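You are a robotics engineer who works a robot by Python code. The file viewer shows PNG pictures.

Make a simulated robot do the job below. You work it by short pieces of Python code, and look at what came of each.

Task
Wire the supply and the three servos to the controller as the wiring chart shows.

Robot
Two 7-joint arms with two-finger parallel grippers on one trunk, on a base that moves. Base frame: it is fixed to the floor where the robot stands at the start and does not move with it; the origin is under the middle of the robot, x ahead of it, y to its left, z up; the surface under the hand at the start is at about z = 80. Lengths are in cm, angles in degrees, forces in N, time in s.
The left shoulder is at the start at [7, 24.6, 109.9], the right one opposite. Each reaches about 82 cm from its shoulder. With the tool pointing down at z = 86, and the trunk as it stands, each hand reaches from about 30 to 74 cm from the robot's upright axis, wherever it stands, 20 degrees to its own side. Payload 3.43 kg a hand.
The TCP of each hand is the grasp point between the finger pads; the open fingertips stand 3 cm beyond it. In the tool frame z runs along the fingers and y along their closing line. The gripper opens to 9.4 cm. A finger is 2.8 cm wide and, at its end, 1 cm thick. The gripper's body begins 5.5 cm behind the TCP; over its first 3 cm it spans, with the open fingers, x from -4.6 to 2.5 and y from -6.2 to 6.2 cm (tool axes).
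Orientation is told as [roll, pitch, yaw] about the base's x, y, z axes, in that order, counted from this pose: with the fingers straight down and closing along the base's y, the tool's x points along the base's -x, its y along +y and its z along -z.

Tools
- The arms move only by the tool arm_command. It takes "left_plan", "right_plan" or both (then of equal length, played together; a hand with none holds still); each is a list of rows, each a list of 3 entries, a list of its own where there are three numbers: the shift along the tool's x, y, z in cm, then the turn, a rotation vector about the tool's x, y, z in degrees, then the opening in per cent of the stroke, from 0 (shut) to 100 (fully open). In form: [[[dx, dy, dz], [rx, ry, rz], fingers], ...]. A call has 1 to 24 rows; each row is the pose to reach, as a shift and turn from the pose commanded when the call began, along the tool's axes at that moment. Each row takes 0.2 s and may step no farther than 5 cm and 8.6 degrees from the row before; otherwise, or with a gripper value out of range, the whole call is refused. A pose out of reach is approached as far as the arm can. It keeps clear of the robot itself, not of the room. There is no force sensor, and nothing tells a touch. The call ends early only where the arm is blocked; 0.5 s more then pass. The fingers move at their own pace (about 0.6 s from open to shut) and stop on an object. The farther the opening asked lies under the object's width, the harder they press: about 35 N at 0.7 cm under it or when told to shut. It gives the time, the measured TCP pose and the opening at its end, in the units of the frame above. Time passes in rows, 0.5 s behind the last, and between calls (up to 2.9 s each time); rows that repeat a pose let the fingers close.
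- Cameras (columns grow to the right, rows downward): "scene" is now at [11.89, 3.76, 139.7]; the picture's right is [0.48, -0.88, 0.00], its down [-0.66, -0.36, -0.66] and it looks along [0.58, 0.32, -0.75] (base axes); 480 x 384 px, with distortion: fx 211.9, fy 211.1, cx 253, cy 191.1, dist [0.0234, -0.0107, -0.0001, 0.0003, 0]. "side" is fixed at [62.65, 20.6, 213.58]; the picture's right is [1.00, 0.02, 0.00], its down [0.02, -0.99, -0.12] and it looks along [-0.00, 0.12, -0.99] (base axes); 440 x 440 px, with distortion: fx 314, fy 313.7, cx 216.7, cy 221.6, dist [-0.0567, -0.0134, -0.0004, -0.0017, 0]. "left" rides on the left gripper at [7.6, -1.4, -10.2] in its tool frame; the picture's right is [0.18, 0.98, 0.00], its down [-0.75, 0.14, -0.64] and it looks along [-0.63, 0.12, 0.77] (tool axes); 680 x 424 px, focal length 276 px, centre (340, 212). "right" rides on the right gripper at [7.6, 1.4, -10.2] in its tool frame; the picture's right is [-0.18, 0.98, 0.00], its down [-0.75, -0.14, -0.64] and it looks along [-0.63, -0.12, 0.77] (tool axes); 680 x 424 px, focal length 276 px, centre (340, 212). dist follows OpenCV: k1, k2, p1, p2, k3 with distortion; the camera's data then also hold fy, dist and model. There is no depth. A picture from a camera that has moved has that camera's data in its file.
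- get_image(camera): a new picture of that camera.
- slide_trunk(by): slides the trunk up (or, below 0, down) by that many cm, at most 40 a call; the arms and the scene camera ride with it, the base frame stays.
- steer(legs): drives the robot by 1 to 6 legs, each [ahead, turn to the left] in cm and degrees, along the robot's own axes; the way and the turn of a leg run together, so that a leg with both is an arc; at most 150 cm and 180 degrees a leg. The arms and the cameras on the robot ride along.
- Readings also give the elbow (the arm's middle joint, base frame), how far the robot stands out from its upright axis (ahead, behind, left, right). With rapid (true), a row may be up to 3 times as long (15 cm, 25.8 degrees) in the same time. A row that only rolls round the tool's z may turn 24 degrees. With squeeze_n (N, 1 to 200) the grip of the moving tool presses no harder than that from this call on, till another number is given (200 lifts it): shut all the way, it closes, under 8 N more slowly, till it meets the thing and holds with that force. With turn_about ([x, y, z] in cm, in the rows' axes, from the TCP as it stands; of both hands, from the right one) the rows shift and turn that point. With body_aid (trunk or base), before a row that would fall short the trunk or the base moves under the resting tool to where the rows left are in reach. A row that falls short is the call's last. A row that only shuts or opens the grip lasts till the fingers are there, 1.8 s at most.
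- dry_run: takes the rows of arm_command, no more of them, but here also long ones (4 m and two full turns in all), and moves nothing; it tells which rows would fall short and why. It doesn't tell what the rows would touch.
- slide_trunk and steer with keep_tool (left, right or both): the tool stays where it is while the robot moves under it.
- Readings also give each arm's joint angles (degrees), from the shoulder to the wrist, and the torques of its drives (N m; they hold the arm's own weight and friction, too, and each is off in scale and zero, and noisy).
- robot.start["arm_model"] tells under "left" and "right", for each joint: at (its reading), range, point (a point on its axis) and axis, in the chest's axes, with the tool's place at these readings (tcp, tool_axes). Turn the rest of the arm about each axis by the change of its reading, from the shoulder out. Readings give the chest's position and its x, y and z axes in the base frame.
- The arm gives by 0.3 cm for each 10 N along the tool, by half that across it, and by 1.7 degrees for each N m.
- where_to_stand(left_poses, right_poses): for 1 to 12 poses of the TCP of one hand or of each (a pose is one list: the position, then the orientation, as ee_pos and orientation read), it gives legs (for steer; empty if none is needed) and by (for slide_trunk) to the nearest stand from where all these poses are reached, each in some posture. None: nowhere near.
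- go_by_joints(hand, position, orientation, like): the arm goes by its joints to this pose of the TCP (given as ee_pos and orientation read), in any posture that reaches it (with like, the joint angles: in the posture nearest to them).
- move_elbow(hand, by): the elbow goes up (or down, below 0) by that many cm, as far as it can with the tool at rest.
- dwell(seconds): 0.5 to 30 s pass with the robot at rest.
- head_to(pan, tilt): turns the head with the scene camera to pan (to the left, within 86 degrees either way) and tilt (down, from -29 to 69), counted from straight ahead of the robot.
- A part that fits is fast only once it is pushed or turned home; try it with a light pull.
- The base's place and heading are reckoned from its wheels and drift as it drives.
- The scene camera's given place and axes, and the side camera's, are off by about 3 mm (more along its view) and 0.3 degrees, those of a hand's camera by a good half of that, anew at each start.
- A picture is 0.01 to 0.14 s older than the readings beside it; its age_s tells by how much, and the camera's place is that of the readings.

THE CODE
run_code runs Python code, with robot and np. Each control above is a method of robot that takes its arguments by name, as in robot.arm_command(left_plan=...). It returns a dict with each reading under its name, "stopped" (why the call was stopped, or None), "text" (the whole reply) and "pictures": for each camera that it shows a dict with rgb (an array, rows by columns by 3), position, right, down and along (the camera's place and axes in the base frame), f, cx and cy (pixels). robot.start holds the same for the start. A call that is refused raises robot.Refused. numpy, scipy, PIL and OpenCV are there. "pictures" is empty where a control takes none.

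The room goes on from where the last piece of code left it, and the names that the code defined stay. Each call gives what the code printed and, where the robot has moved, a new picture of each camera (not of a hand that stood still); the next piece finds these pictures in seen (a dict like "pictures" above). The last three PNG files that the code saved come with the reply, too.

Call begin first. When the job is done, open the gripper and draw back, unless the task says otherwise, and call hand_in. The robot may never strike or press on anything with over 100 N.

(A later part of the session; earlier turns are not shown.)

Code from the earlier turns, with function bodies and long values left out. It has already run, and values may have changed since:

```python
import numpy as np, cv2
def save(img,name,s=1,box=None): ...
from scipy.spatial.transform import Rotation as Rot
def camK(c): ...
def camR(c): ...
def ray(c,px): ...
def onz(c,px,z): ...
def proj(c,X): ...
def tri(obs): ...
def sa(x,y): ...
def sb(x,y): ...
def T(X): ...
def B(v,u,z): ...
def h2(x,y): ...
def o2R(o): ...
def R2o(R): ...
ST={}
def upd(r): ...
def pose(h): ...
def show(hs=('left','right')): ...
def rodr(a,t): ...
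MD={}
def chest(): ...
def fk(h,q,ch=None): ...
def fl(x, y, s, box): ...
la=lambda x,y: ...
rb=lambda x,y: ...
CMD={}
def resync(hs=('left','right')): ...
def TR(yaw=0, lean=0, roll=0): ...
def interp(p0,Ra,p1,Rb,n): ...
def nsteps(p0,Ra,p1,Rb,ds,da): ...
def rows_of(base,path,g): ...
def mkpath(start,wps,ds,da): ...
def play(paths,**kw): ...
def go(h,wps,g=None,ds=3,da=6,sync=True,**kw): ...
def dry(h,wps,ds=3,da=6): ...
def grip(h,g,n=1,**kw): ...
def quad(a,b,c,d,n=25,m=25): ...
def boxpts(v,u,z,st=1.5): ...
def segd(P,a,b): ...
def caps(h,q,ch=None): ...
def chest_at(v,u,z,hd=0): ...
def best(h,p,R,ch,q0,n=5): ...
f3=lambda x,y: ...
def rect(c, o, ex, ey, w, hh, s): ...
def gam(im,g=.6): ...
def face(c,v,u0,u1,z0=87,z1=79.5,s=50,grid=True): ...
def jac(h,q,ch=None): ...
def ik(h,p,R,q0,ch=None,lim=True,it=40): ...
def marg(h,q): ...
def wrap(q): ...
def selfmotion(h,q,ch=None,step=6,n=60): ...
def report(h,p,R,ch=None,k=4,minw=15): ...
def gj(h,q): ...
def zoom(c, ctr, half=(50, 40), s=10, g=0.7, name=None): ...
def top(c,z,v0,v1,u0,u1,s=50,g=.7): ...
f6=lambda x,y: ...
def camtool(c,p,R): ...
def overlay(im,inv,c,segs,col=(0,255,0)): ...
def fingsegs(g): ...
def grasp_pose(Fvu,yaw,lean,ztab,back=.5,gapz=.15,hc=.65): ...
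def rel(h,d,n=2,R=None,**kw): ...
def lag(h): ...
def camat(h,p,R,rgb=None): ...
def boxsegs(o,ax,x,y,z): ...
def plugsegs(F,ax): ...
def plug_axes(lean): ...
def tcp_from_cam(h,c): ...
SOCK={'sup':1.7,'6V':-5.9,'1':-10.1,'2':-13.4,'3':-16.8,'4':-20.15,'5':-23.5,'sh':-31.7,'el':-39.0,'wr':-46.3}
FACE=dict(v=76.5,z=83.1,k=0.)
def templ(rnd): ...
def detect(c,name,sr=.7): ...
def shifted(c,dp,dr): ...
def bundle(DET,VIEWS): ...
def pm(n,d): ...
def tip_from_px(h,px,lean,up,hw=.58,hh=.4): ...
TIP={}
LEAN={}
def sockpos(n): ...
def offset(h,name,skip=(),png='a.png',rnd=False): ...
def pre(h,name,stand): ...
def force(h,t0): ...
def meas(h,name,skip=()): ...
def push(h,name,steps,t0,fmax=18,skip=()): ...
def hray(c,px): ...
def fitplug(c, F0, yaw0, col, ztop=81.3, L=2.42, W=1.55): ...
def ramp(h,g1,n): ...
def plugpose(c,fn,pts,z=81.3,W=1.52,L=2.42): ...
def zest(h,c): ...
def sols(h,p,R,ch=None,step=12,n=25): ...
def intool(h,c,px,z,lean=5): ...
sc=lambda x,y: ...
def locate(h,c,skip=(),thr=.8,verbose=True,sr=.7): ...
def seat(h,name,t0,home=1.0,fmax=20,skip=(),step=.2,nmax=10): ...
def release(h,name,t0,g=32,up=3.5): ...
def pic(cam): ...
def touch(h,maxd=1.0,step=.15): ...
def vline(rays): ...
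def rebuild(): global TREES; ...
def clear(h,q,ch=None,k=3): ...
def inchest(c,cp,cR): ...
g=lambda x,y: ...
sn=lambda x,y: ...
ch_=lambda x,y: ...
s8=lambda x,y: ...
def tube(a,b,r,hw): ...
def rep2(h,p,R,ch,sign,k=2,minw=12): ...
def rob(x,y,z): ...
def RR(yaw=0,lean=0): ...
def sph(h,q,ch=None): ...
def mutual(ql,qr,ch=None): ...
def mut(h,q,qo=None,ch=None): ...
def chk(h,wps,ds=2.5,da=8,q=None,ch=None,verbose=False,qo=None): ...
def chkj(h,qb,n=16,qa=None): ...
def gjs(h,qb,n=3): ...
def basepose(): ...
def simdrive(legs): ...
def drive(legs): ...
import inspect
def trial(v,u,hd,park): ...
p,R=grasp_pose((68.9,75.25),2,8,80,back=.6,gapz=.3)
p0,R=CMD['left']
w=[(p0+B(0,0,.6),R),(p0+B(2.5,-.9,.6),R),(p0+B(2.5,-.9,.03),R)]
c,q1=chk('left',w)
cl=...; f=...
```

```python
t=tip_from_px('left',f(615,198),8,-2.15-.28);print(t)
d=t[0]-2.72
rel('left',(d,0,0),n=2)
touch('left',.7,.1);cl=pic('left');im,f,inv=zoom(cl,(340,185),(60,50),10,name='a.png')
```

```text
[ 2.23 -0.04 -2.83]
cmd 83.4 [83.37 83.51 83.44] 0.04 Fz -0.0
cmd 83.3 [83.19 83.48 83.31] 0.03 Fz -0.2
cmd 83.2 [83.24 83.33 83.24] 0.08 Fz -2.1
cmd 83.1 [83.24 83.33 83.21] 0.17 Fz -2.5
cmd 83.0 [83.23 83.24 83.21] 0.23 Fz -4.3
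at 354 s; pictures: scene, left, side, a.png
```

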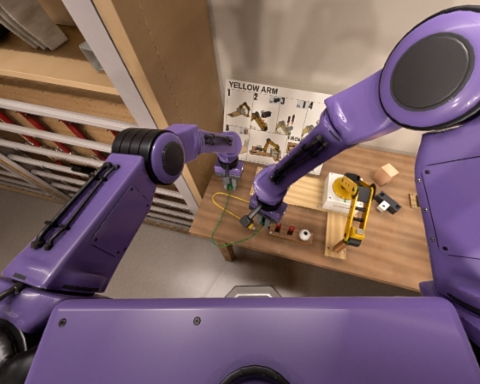

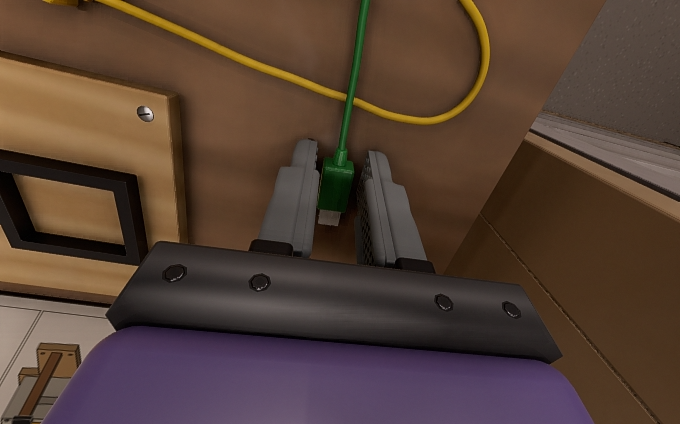

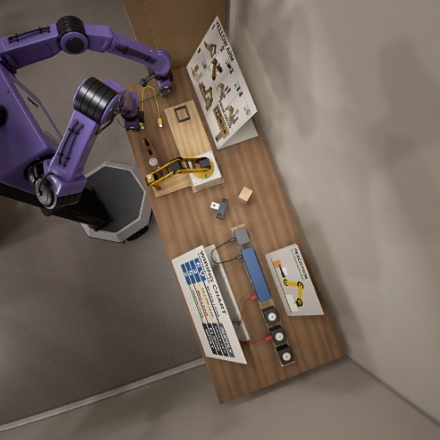

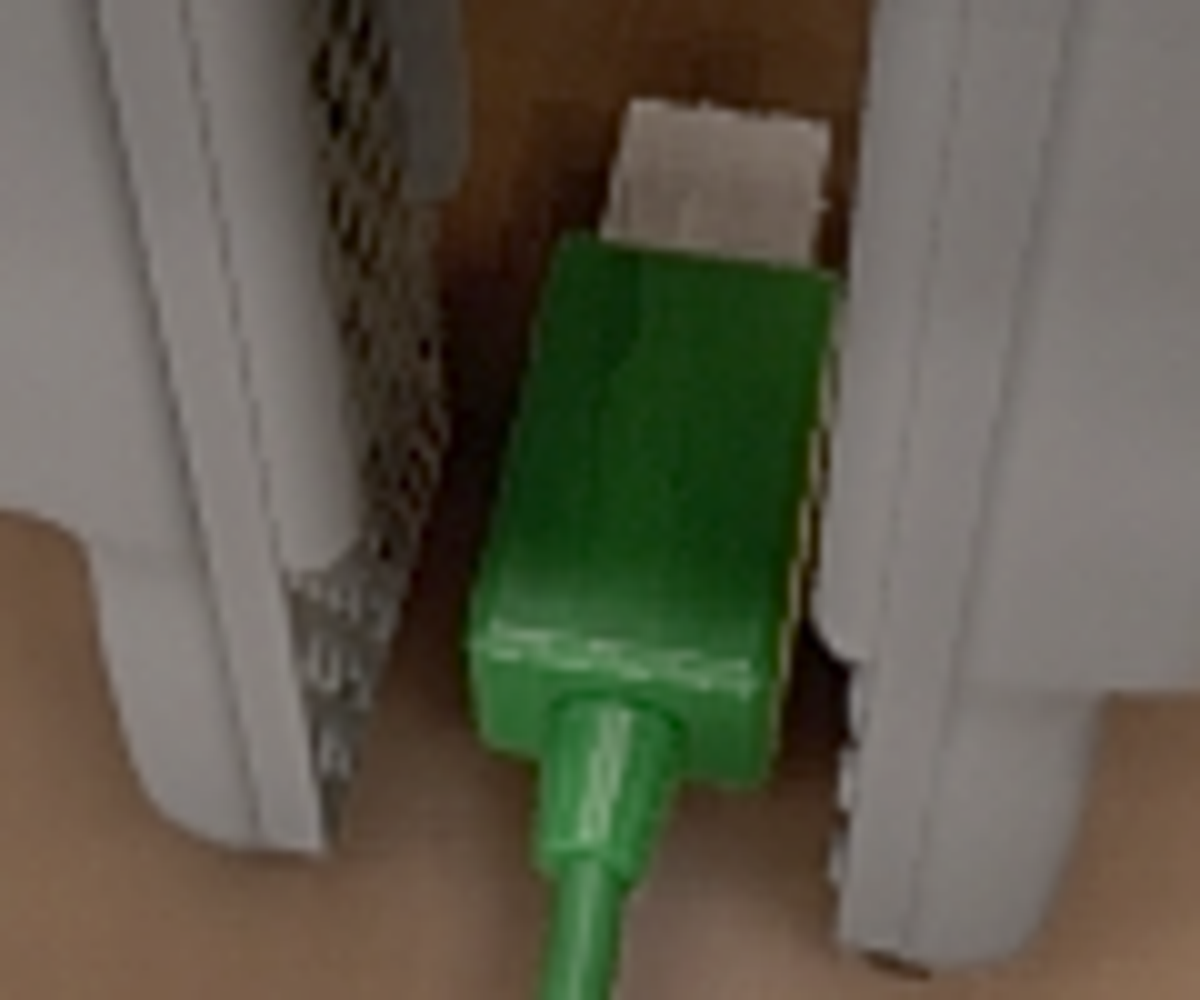

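```python
c_touch=cl;print(tip_from_px('left',f(633,99),8,-2.08))
rel('left',(0,0,.22),n=1);rel('left',(0,-.08,.12),n=1)
cl=pic('left');print(zest('left',cl),CMD['left'][0][2])
ramp('left',14,4);grip('left',0,2)
cl=pic('left');print(zest('left',cl));show(['left']);im,f,inv=zoom(cl,(340,185),(60,50),10,name='b.png')
def relmove(c0,c1,z=80,mask=None):
    # hand shift between two pictures from table texture (homography by ECC-free feature flow)
    g0=cv2.cvtColor(c0['rgb'],cv2.COLOR_RGB2GRAY);g1=cv2.cvtColor(c1['rgb'],cv2.COLOR_RGB2GRAY)
    m=np.zeros_like(g0);m[:135,:]=255 
    if mask is not None:m=mask
    P0=cv2.goodFeaturesToTrack(g0,200,.02,5,mask=m);P1,st,_=cv2.calcOpticalFlowPyrLK(g0,g1,P0,None,winSize=(25,25))
    return P0[st[:,0]>0,0],P1[st[:,0]>0,0]
```

```text
[ 2.7  -0.07 -2.48]
[83.24 83.38 83.17] 83.33564654756883
[83.31 83.38 83.3 ]
left vuz [69.82 74.11 83.31] ori [-0.2  8.1  1.8] gap 1.48 elb [ 47.66  78.31 124.87] q [ 93.7 -13.4   9.9  51.4   5.1 -59.5  26.6]
base [ 17.63  53.01 125.7 ] 13.300000000000004 t 356.6 stopped None
at 357 s; pictures: scene, left, side, b.png
```

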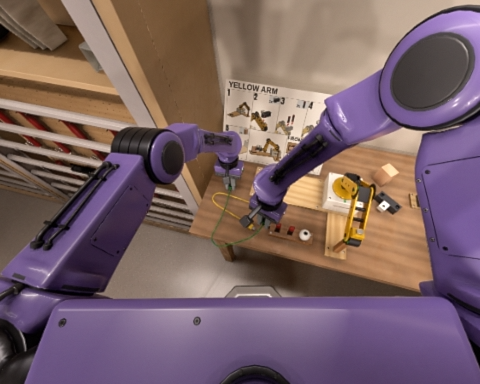

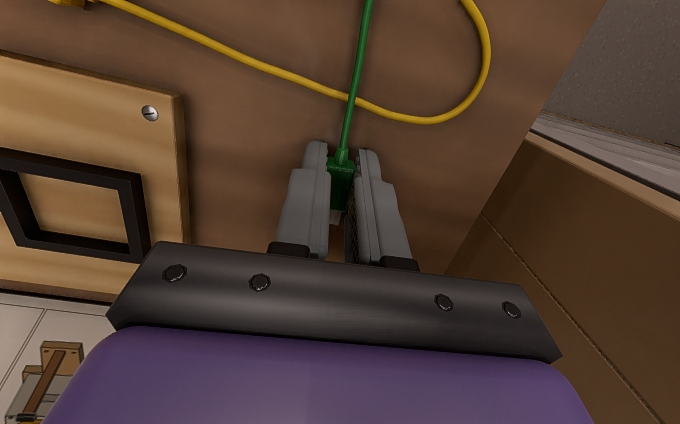

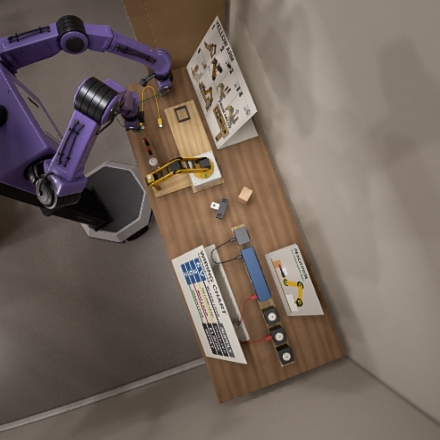

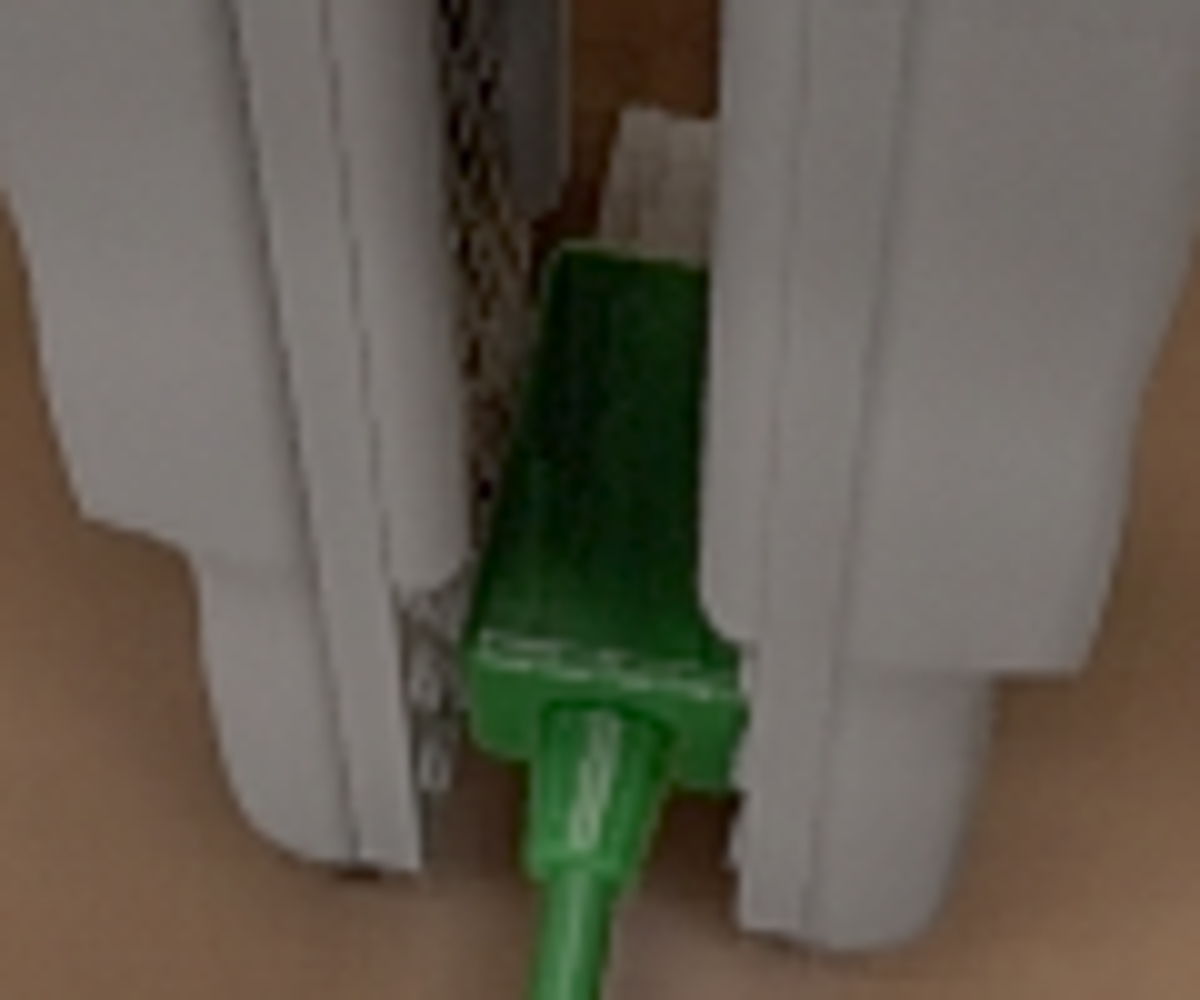

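```python
TIP['left']=tip_from_px('left',f(624,106),8,-2.16);LEAN['left']=8;print(TIP)
R=TR(2,8)
w=[(B(69.3,74.1,86),R),(B(65,74.2,93),R),(B(60,74.8,99),R)]
c,q1=chk('left',w)
if c>1.8:
    go('left',w,ds=1.5);show()
    cl=pic('left');cr=pic('right');cs=pic('scene')
    save(np.hstack([gam(cl['rgb'][::-1,::-1].copy(),.7),gam(cr['rgb'][::-1,::-1].copy(),.7)]),'a.png',1.3)
    save(cs['rgb'],'b.png',6,(180,150,330,270))
```

```text
{'right': array([ 2.9 , -0.06, -2.56]), 'left': array([ 2.69, -0.01, -2.56])}
chk left (2.9, 'fore1', 'cupb') arms (5.8, 'body1', 'body2') err 0.0 marg 10 minq6 49 q [134  -8  16 100   5 -49  25] elb [ 41.61  79.02 143.67]
left vuz [59.84 74.83 99.1 ] ori [-0.2  7.9  2.3] gap 1.48 elb [ 41.73  79.22 143.81] q [134.8  -8.   16.2 100.6   5.5 -49.   25.1]
right vuz [54.03 57.84 92.47] ori [  0.    5.  -19.7] gap 1.51 elb [ 51.96  42.72 141.24] q [128.4  -9.8  29.3 113.2 -27.5 -26.5  98.3]
base [ 17.63  53.01 125.72] 13.300000000000004 t 359.9 stopped None
at 360 s; pictures: scene, left, side, a.png, b.png
```

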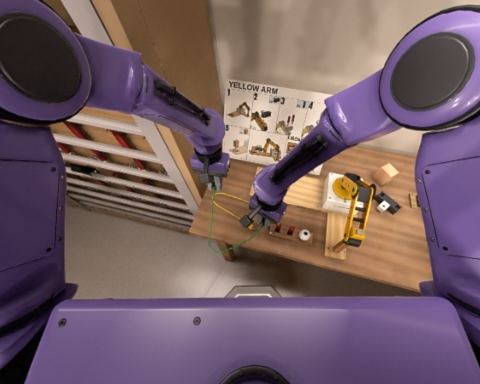

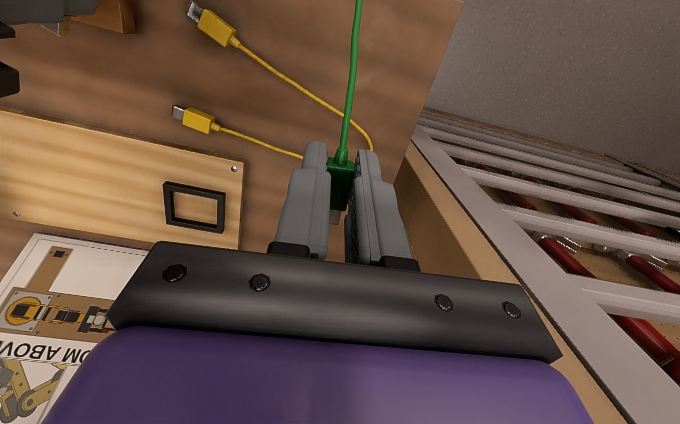

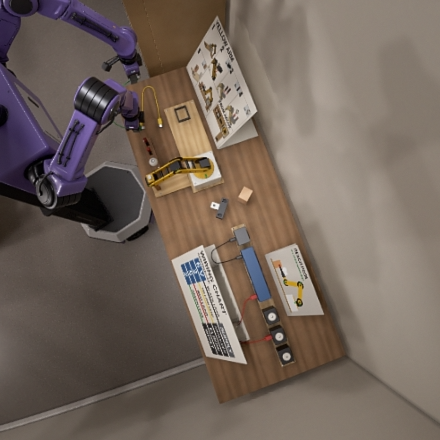

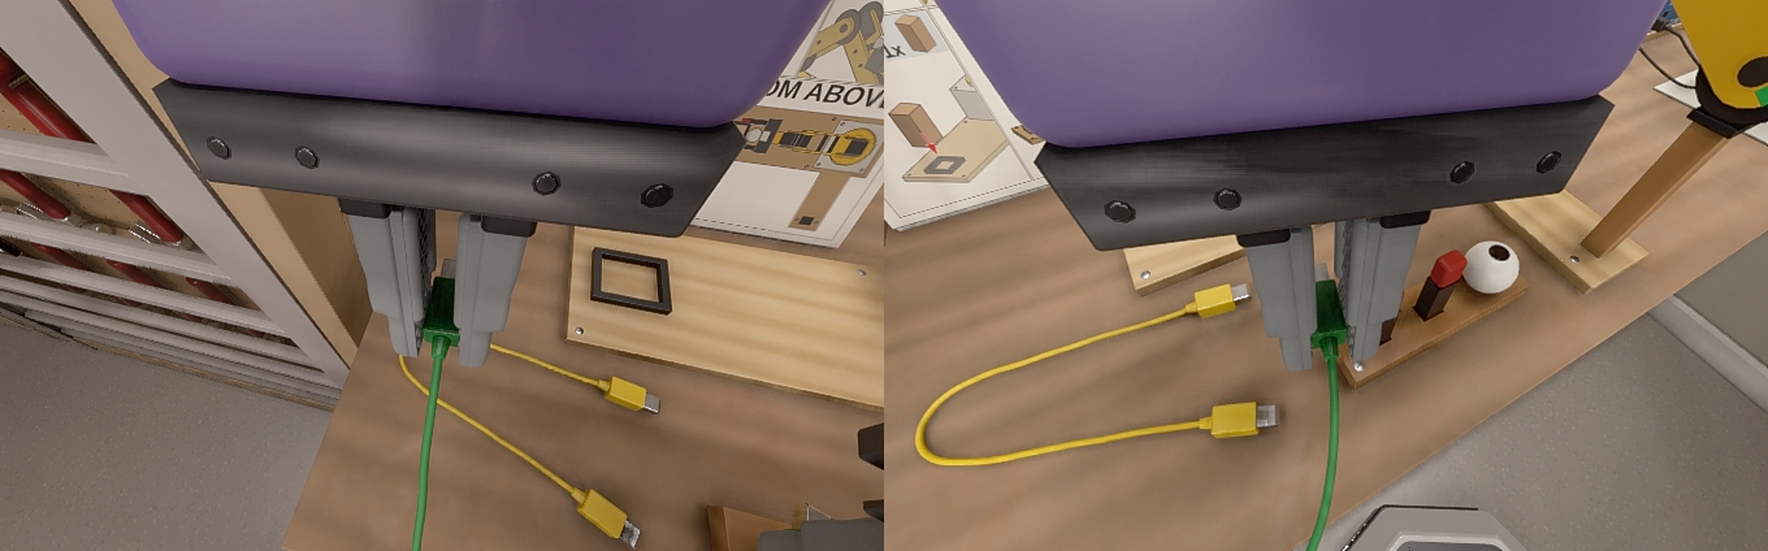

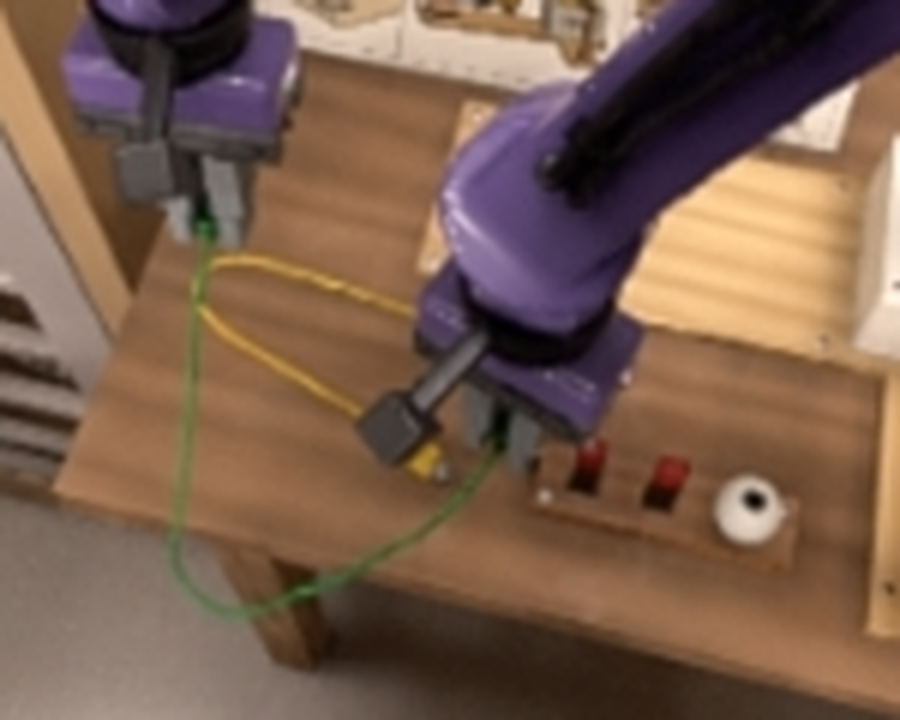

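```python
def both(wl,wr,ds=2,da=5,minc=2,dry_=False):
    resync()
    pl=mkpath(CMD['left'],wl,ds,da);pr=mkpath(CMD['right'],wr,ds,da)
    n=max(len(pl),len(pr))
    def resamp(st,p):
        p=[st]+p;out=[]
        for k in range(1,n+1):
            s=k/n*(len(p)-1);i=min(int(s),len(p)-2);a=s-i
            out.append((p[i][0]*(1-a)+p[i+1][0]*a,Rot.from_rotvec(a*Rot.from_matrix(p[i+1][1]@p[i][1].T).as_rotvec()).as_matrix()@p[i][1]))
        return out
    pl=resamp(CMD['left'],pl);pr=resamp(CMD['right'],pr)
    q={h:np.array(ST[h+'_joint angles'],float) for h in('left','right')};w=[];mu=[];mm={'left':999,'right':999};me=0;dist=[];w6={'left':999,'right':999}
    for a,b in zip(pl,pr):
        for h,x in(('left',a),('right',b)):
            q[h],e=ik(h,x[0],x[1],q[h]);me=max(me,e);w.append(clear(h,q[h],k=1)[0]+(h,));mm[h]=min(mm[h],marg(h,q[h]));w6[h]=min(w6[h],abs(q[h][5]))
        mu.append(mutual(q['left'],q['right']));dist.append(np.linalg.norm(a[0]-b[0]))
    print('both',min(w),'arms',min(mu),'err',round(me,2),'marg',{h:round(m) for h,m in mm.items()},'minq6',{h:round(m) for h,m in w6.items()},'span',round(min(dist),1),round(max(dist),1))
    for h in q:print('  ',h,np.round(q[h]).astype(int),'elb',T(fk(h,q[h])[2][3]))
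    ok=min(min(w)[0],min(mu)[0])>minc and me<.1 and min(mm.values())>4
    if ok and not dry_: play({'left':pl,'right':pr})
    elif not ok: print('NOT MOVED')
    return ok
if both([(rob(47,10,108),RR(5,0))],[(B(56,56,99),TR(-12,5)),(rob(47,-12,108),RR(-5,0))]):
    show()
    print(simdrive([[-14,0],[0,76.7],[-59.6,0],[0,-90]]))
    cs=pic('scene');save(cs['rgb'],'b.png',2.5)
```

```text
both (3.0, 'body2', 'cupb', 'left') arms (5.5, 'body1', 'body1') err 0.01 marg {'left': 13, 'right': 16} minq6 {'left': 49, 'right': 29} span 19.0 22.0
   left [151 -10  18 106  13 -51  39] elb [ 35.98  76.83 149.11]
   right [140  17  34 107 -26 -61  70] elb [ 51.05  28.79 145.75]
left vuz [ 61.03  73.42 107.81] ori [ 0.2 -0.1 18.1] gap 1.48 elb [ 35.85  76.64 148.98] q [150.7 -10.1  17.7 105.5  12.8 -50.8  38.8]
right vuz [ 66.03  52.12 108.07] ori [ 0.1 -0.1  8.5] gap 1.51 elb [ 51.06  28.52 145.6 ] q [140.1  16.8  33.6 107.2 -26.4 -61.3  69.6]
base [ 17.63  53.01 125.79] 13.300000000000004 t 364.0 stopped None
drive (4.7, 'body2', 'cupb', 'left') base 20.2 end [ 4.  -9.8 -0. ]
4.7
at 364 s; pictures: scene, right, left, side, b.png
```

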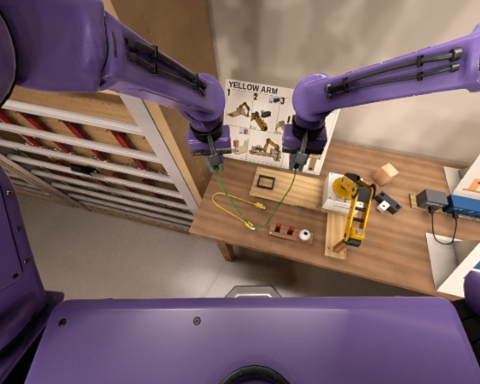

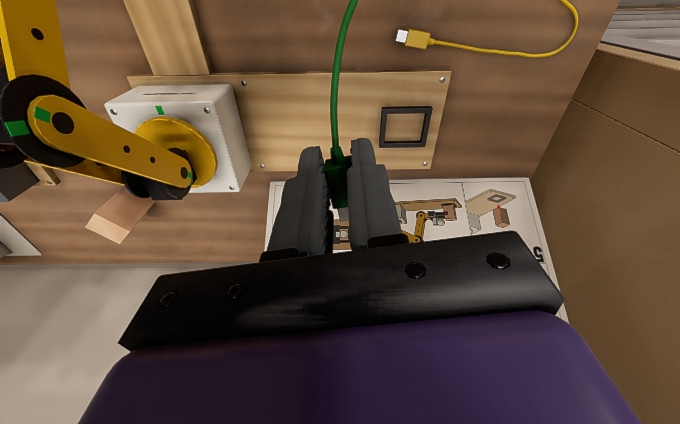

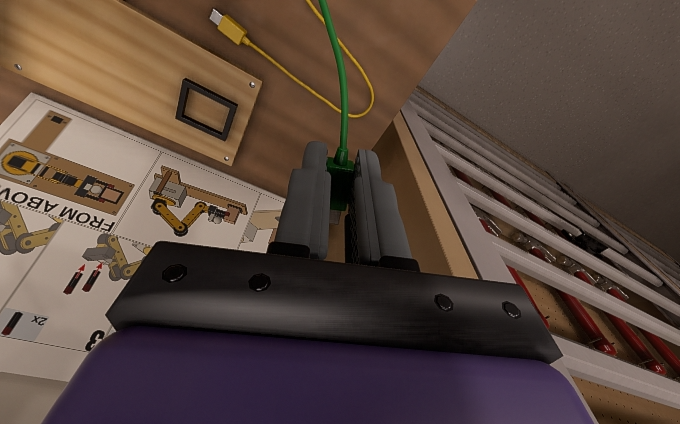

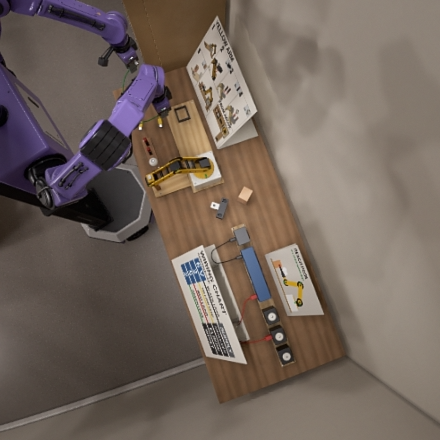

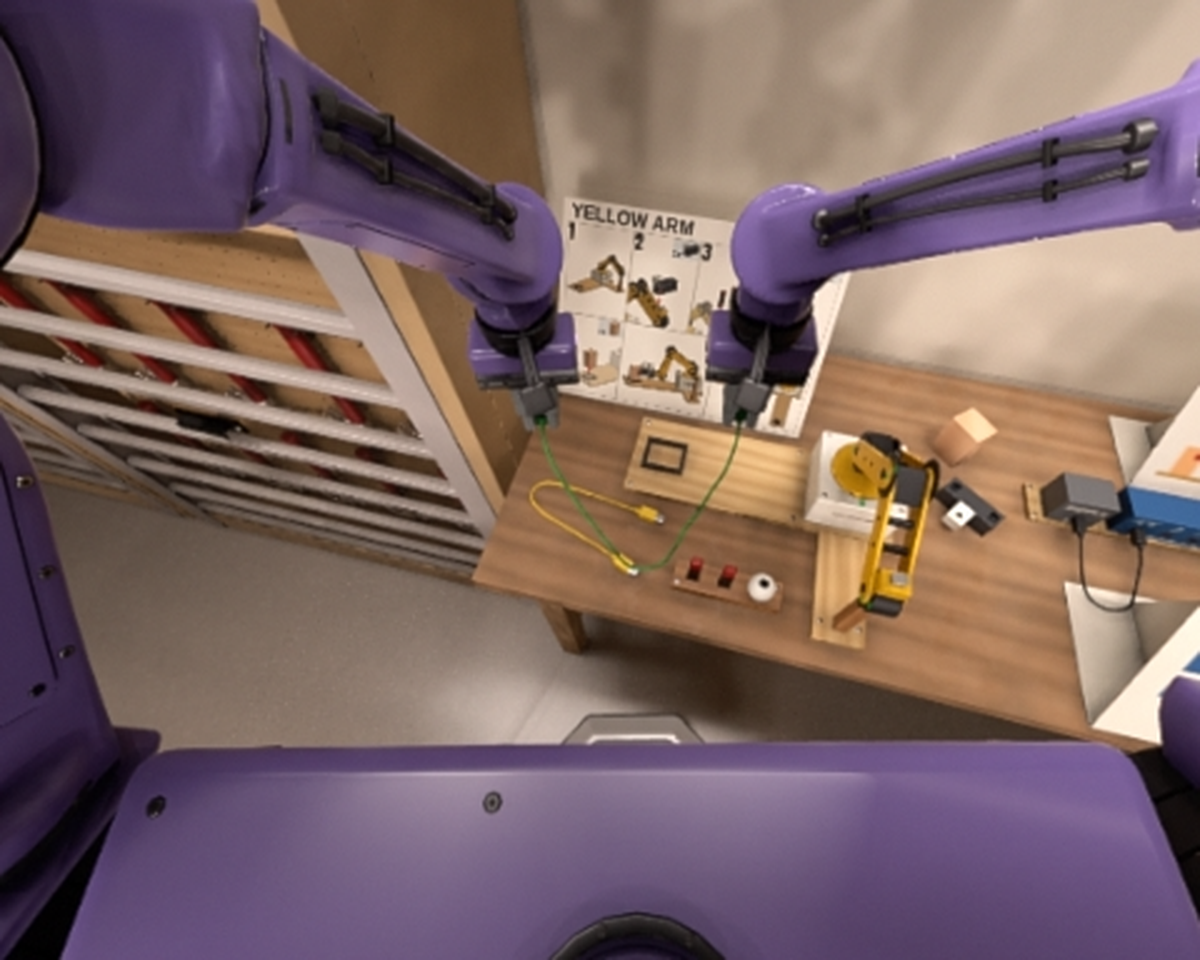

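```python
drive([[-14,0],[0,76.7]])
v,u,hd=basepose()
drive([[0,90-hd]] if abs(90-hd)>1 else [[-1,0]])
v,u,hd=basepose();print(v,u,hd)
drive([[-(u+9.8),0],[0,-hd]])
show();cs=pic('scene');save(cs['rgb'],'b.png',2.5)
```

```text
drive (4.7, 'body2', 'cupb', 'left') base 20.2 end [ 4.  49.8 90. ]
base [ 3.79 50.08 89.6 ] None
drive (19.3, 'elbow', 'cupb', 'right') base 31.4 end [ 3.8 49.1 89.6]
base [ 3.87 48.64 89.7 ] None
3.866503650973904 48.64103359836225 89.69999999999999
drive (7.9, 'body2', 'chart', 'right') base 22.2 end [ 3.6 -9.8 -0. ]
base [  3.22 -11.12   0.3 ] None
left vuz [ 50.02  -0.52 107.94] ori [0.3 0.1 5.2] gap 1.48 elb [ 26.12   7.77 149.1 ] q [150.5 -10.1  17.6 105.2  12.9 -51.   38.9]
right vuz [ 50.04 -22.44 108.03] ori [ 0.   0.1 -4.7] gap 1.51 elb [ 29.86 -41.83 145.69] q [140.1  16.6  33.5 107.1 -26.1 -61.2  69.5]
base [  3.22 -11.12 125.74] 0.3000000000000007 t 377.6 stopped None
at 378 s; pictures: scene, right, left, side, b.png
```

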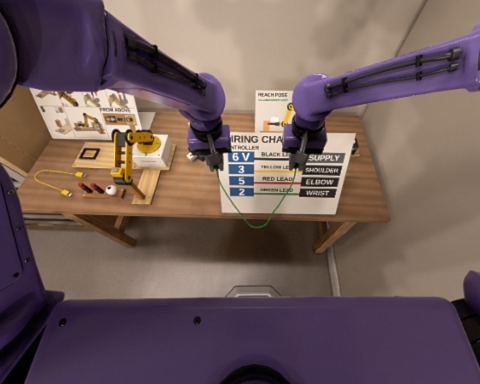

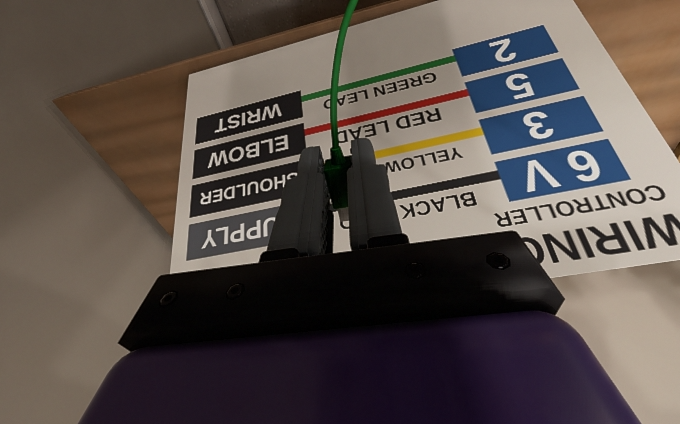

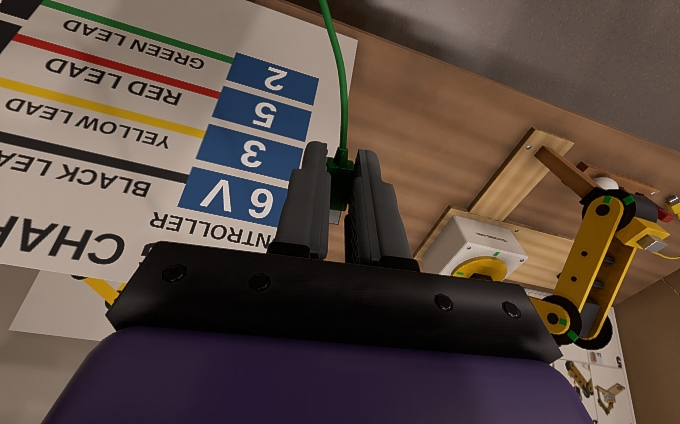

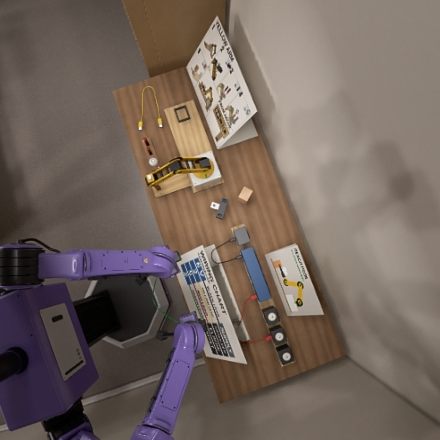

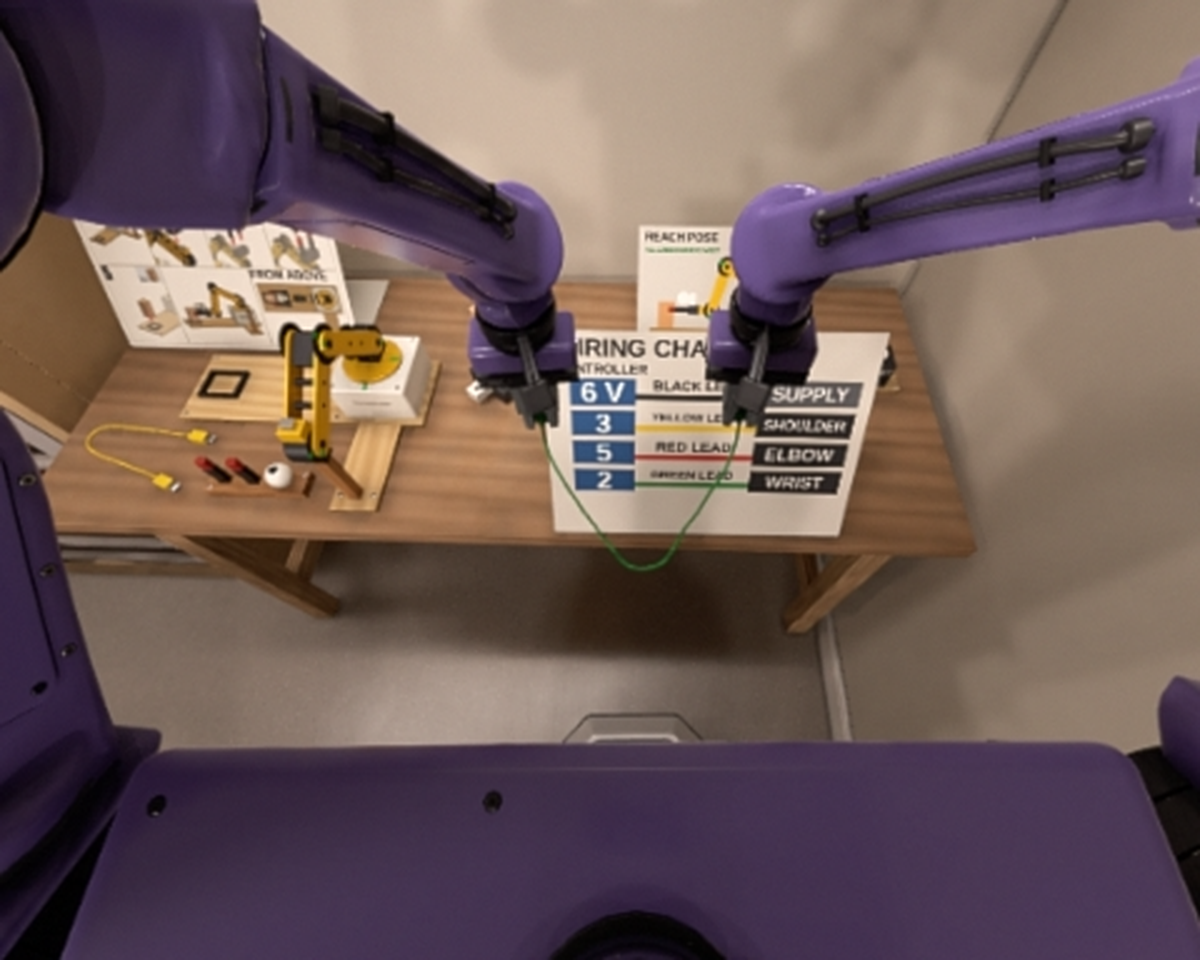

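```python
save(top(cs,80,35,105,60,-70,9),'a.png')
for nm,px,z in[('tab FR',(975,551),80),('edge',(560,540),80),('edgeL',(100,533),80),('chartBL',(555,531),82),('chartBR',(838,535),82),('chartTR',(889,333),108)]:
    print(nm,T(onz(cs,((px[0]+.5)/2.5-.5,(px[1]+.5)/2.5-.5),z)))
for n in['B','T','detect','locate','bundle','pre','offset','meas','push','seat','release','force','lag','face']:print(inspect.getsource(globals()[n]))
print({k:T(v) for k,v in SOCK.items()});print(FACE if not callable(FACE) else '')
```

```text
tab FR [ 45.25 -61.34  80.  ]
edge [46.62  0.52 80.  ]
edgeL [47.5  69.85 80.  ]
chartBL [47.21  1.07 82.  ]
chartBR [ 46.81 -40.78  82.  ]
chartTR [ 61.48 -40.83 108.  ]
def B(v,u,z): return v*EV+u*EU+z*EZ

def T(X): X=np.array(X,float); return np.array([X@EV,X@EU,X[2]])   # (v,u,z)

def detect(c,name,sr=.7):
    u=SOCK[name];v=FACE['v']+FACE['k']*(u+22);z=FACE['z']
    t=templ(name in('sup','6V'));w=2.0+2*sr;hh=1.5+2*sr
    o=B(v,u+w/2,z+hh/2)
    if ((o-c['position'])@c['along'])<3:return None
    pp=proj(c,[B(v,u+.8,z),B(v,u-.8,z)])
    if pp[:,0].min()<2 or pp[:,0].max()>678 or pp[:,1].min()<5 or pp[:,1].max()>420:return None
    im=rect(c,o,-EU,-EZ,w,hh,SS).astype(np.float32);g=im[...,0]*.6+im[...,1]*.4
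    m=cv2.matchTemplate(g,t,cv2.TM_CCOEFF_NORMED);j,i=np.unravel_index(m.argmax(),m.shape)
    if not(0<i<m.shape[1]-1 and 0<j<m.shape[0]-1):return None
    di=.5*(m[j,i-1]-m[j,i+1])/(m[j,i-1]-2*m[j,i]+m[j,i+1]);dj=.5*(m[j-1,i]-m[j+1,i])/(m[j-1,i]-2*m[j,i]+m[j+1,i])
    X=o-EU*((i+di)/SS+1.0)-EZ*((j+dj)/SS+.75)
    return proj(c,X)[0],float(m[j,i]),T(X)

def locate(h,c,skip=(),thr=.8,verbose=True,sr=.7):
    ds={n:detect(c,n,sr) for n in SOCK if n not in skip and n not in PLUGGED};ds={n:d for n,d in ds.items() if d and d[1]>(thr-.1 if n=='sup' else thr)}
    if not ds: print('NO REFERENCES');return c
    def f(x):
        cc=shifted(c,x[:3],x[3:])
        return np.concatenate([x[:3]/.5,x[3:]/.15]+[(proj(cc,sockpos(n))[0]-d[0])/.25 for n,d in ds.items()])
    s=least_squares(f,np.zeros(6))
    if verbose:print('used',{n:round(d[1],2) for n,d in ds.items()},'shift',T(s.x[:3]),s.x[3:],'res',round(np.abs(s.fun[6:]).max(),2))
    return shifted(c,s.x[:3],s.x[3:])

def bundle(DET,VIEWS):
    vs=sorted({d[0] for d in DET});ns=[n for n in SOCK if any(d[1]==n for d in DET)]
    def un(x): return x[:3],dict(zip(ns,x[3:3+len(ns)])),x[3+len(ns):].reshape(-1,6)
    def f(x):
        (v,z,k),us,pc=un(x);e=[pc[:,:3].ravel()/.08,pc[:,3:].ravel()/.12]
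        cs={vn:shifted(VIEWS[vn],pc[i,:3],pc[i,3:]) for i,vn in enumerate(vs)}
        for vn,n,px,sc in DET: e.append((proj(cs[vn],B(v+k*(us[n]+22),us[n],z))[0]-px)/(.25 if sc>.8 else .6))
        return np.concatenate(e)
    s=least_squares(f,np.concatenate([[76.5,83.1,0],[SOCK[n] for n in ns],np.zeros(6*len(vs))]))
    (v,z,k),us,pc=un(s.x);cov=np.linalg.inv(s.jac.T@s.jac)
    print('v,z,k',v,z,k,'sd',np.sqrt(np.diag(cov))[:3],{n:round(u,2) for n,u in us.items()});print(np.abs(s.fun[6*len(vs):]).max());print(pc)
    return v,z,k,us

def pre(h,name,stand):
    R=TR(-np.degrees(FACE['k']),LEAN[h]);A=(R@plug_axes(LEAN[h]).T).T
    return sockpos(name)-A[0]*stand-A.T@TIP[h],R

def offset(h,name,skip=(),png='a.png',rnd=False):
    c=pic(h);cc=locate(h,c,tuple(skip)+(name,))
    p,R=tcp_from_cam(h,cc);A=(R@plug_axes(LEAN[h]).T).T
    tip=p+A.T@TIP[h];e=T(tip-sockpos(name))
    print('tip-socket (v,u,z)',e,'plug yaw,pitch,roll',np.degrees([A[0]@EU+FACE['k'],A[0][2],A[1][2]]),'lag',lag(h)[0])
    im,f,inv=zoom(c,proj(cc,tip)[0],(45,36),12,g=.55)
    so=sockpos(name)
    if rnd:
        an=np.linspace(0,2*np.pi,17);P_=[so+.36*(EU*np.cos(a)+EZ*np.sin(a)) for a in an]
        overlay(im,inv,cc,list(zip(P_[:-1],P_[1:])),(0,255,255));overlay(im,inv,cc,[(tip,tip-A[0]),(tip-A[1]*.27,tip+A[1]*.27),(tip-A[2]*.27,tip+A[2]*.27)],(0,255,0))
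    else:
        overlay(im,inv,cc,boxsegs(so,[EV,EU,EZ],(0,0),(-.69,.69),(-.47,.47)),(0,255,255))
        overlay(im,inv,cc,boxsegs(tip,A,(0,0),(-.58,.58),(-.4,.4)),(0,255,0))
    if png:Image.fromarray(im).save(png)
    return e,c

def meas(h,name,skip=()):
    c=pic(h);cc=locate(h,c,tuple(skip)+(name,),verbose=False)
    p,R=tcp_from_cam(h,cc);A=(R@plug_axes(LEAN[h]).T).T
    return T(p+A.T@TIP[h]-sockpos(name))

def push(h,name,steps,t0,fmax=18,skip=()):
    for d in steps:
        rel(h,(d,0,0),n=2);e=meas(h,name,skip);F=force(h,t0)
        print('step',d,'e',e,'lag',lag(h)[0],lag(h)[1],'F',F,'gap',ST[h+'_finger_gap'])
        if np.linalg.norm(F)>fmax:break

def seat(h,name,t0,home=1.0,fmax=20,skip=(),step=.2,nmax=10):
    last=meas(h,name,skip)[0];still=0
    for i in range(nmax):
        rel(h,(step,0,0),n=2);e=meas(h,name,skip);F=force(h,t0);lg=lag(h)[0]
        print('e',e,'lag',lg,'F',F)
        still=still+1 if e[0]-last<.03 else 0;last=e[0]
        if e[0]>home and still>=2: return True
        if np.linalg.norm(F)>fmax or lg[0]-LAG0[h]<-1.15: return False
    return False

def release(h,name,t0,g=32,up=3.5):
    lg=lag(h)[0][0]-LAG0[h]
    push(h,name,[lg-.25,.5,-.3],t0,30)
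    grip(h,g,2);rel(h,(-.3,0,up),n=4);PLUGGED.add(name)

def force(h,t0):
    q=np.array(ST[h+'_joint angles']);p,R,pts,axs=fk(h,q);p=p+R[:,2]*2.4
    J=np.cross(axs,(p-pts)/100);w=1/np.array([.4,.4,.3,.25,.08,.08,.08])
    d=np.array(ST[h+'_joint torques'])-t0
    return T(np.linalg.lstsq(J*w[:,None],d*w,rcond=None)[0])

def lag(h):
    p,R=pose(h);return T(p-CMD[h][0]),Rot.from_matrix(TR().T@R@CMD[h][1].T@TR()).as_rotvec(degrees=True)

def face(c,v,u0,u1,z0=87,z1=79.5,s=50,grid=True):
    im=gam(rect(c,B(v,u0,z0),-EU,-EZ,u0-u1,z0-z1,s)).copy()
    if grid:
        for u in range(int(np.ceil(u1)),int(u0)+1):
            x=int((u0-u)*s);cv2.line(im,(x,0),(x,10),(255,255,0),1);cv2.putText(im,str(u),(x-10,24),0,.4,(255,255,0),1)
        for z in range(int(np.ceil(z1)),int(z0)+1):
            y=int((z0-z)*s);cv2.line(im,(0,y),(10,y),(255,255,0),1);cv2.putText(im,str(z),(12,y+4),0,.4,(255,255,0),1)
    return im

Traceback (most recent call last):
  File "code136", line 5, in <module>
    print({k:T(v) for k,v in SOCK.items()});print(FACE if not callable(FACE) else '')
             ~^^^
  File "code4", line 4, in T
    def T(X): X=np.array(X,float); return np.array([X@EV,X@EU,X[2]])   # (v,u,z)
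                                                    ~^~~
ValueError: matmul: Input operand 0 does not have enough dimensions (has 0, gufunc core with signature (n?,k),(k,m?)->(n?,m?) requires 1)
at 378 s; pictures: a.png
```

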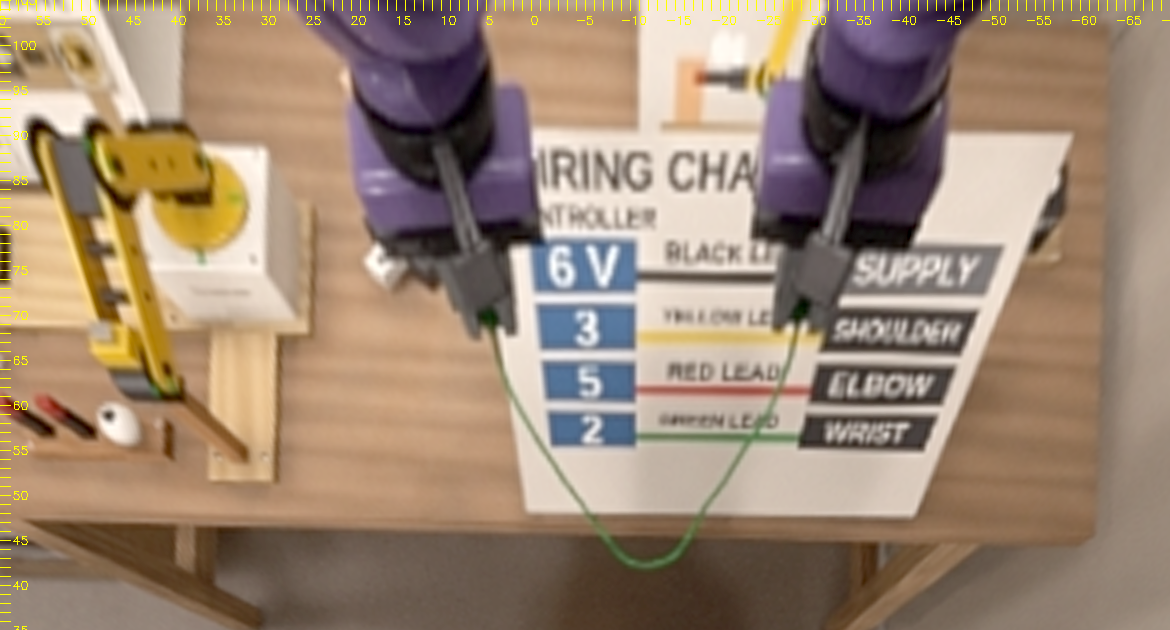

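```python
import copy
RAW=copy.deepcopy({k:v for k,v in ST.items() if k!='arm_model'});DRF=[np.eye(3),np.zeros(3)]
def _apply():
    Rd,td=DRF;ang=np.degrees(np.arctan2(Rd[1,0],Rd[0,0]))
    for k,v in RAW.items():
        if k.endswith('_ee_pos') or k.endswith('_elbow') or k=='chest position': ST[k]=Rd@np.array(v,float)+td
        elif k.endswith('_orientation'): ST[k]=R2o(Rd@o2R(v))
        elif k=='chest axes': ST[k]=(Rd@np.array(v,float).T).T
        elif k=='robot x, y, heading': x=Rd@np.array([v[0],v[1],0.])+td;ST[k]=[x[0],x[1],v[2]+ang]
        else: ST[k]=v
def upd(r):
    for k,v in r.items():
        if k not in('pictures','text'): RAW[k]=v
    _apply();Rd,td=DRF
    for c in (r.get('pictures') or {}).values():
        c['position']=Rd@np.array(c['position'],float)+td
        for k in('right','down','along'):c[k]=Rd@np.array(c[k],float)
    return r
def fix(dv,du,dang,about=(76,-22)):
    # things were seen displaced by (dv,du) at 'about' and turned by dang: take that out
    A=B(about[0],about[1],0);Rz=Rot.from_euler('z',-dang,degrees=True).as_matrix();t=A-Rz@(A+B(dv,du,0))
    DRF[0]=Rz@DRF[0];DRF[1]=Rz@DRF[1]+t;_apply()
    for h in CMD: CMD[h]=(Rz@CMD[h][0]+t,Rz@CMD[h][1])
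def gj(h,q):
    p,R,_,_=fk(h,q);Rd,td=DRF;p=Rd.T@(p-td);R=Rd.T@R
    r=upd(robot.go_by_joints(hand=h,position=[float(x) for x in p],orientation=[float(x) for x in R2o(R)],like=[float(x) for x in q]))
    resync([h]);return r
fix(-1.35,-1.9,-0.7,about=(48,-20));show()
cs=pic('scene')
for nm,px,z in[('tab FR',(975,551),80),('edge',(560,540),80),('edgeL',(100,533),80),('chartBL',(555,531),82),('chartBR',(838,535),82),('chartTR',(889,333),108)]:
    print(nm,T(onz(cs,((px[0]+.5)/2.5-.5,(px[1]+.5)/2.5-.5),z)))
print(T(fk('left',ST['left_joint angles'])[0]),T(fk('right',ST['right_joint angles'])[0]))
```

```text
left vuz [ 51.11   1.42 107.94] ori [0.3 0.1 5.9] gap 1.48 elb [ 27.11   9.42 149.1 ] q [150.5 -10.1  17.6 105.2  12.9 -51.   38.9]
right vuz [ 51.39 -20.5  108.03] ori [-0.   0.1 -4. ] gap 1.51 elb [ 31.46 -40.13 145.69] q [140.1  16.6  33.5 107.1 -26.1 -61.2  69.5]
base [  4.45  -9.75 125.74] 1.0 t 377.6 stopped None
tab FR [ 47.09 -59.45  80.  ]
edge [47.7   2.42 80.  ]
edgeL [47.73 71.75 80.  ]
chartBL [48.28  2.97 82.  ]
chartBR [ 48.39 -38.87  82.  ]
chartTR [ 63.06 -38.75 108.  ]
[ 51.18   1.39 107.92] [ 51.46 -20.47 108.07]
at 378 s; pictures: none, as the robot has not moved
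```

```python
both([(rob(50,-2,121),RR(8,0))],[(rob(50,-36,121),RR(-8,0))],dry_=True)
both([(rob(50,-2,121),RR(8,-15))],[(rob(50,-36,121),RR(-8,-15))],dry_=True)
print(MD['right']['rng'].T)
def swivel(h,p,R,q0,ch,n=9,step=8):
    out=[]
    for d in range(-n,n+1):
        q=np.array(q0,float);tgt=q0[4]+d*step
        for _ in range(5):q[4]=tgt;q,e=ik(h,p,R,q,ch)
        if e<.05:out.append((q,T(fk(h,q,ch)[2][3]),clear(h,q,ch,1)[0]))
    return out
ch=chest_at(34,-9.8,125.7,0);qr=np.array(ST['right_joint angles']);ql=np.array(ST['left_joint angles'])
for h,nm,q0 in(('right','wr',qr),('left','2',ql)):
    p,R=pre(h,nm,.8);print(h,T(p))
    for q,e,c in swivel(h,p,R,q0,ch,6,10):print(np.round(q).astype(int),e,c)
```

```text
both (-0.0, 'elbow', 'rwall', 'right') arms (8.5, 'body1', 'body1') err 0.0 marg {'left': 5, 'right': 11} minq6 {'left': 53, 'right': 63} span 22.8 34.0
   left [152 -18  26  77  27 -83  62] elb [ 25.96   5.44 148.51]
   right [159  42  17  95 -19 -92  52] elb [ 22.76 -52.44 145.3 ]
NOT MOVED
both (-3.5, 'elbow', 'rwall', 'right') arms (8.5, 'body1', 'body1') err 0.0 marg {'left': 1, 'right': 2} minq6 {'left': 52, 'right': 61} span 22.8 34.0
   left [163 -22  26  89  19 -64  58] elb [ 21.15   3.31 150.13]
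   right [167  51  17 107 -40 -80  57] elb [ 18.97 -55.87 143.42]
NOT MOVED
[[ -66.  -23. -147.    2. -164. -164. -172.]
 [ 170.  147.  147.  144.  164.  164.  172.]]
right [ 72.53 -48.77  85.77]
[118  62  17 108 -72 -52  48] [ 54.99 -59.59 130.04] (-7.2, 'elbow', 'rwall')
[120  59  14 108 -71 -49  47] [ 55.79 -58.96 130.88] (-6.6, 'elbow', 'rwall')
[122  53   8 108 -67 -43  44] [ 57.56 -57.36 132.58] (-5.0, 'elbow', 'rwall')
[123  45   3 108 -60 -35  38] [ 59.71 -54.97 134.36] (-2.6, 'elbow', 'rwall')
[123  38  -2 108 -50 -28  30] [ 61.72 -52.26 135.68] (0.1, 'elbow', 'rwall')
[123  32  -5 108 -39 -24  20] [ 63.1  -50.07 136.37] (2.3, 'elbow', 'rwall')
[122  28  -8 108 -29 -21  11] [ 64.05 -48.39 136.7 ] (3.5, 'body2', 'boxes')
[122  25  -9 108 -19 -19   2] [ 64.75 -46.99 136.87] (3.5, 'body2', 'boxes')
[121  22 -11 108  -9 -19  -6] [ 65.33 -45.77 136.94] (3.5, 'body2', 'boxes')
[120  19 -12 108   2 -18 -15] [ 65.83 -44.61 136.95] (3.5, 'body2', 'boxes')
[120  17 -14 108  12 -18 -23] [ 66.29 -43.47 136.9 ] (3.5, 'body2', 'boxes')
[119  14 -15 108  22 -19 -31] [ 66.73 -42.3  136.79] (3.5, 'body2', 'boxes')
[118  11 -17 108  32 -20 -39] [ 67.15 -41.04 136.6 ] (3.5, 'body2', 'boxes')
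left [ 72.94 -13.32  85.77]
[102  -9  40  87 -44 -49  84] [ 69.15   8.47 129.31] (3.8, 'body2', 'boxes')
[105 -13  35  87 -36 -45  78] [ 68.41   6.48 130.74] (3.8, 'body2', 'boxes')
[108 -18  31  87 -27 -41  72] [ 67.51   4.55 131.85] (3.8, 'body2', 'boxes')
[111 -21  28  87 -18 -39  65] [ 66.64   2.93 132.58] (3.8, 'body2', 'boxes')
[110 -20  29  87 -21 -39  67] [ 66.9    3.4  132.38] (3.8, 'body2', 'boxes')
[110 -21  29  87 -19 -39  66] [ 66.76   3.13 132.5 ] (3.8, 'body2', 'boxes')
[111 -22  27  87 -16 -38  64] [ 66.46   2.61 132.7 ] (3.8, 'body2', 'boxes')
[111 -22  28  87 -17 -38  64] [ 66.48   2.66 132.69] (3.8, 'body2', 'boxes')
[111 -22  27  87 -16 -38  64] [ 66.44   2.59 132.71] (3.8, 'body2', 'boxes')
[111 -22  28  87 -17 -38  64] [ 66.49   2.66 132.68] (3.8, 'body2', 'boxes')
[111 -22  27  87 -16 -38  64] [ 66.42   2.55 132.72] (3.8, 'body2', 'boxes')
[111 -22  28  87 -17 -39  64] [ 66.49   2.67 132.68] (3.8, 'body2', 'boxes')
[111 -22  27  87 -16 -38  64] [ 66.39   2.5  132.75] (3.8, 'body2', 'boxes')
at 378 s; pictures: none, as the robot has not moved
```

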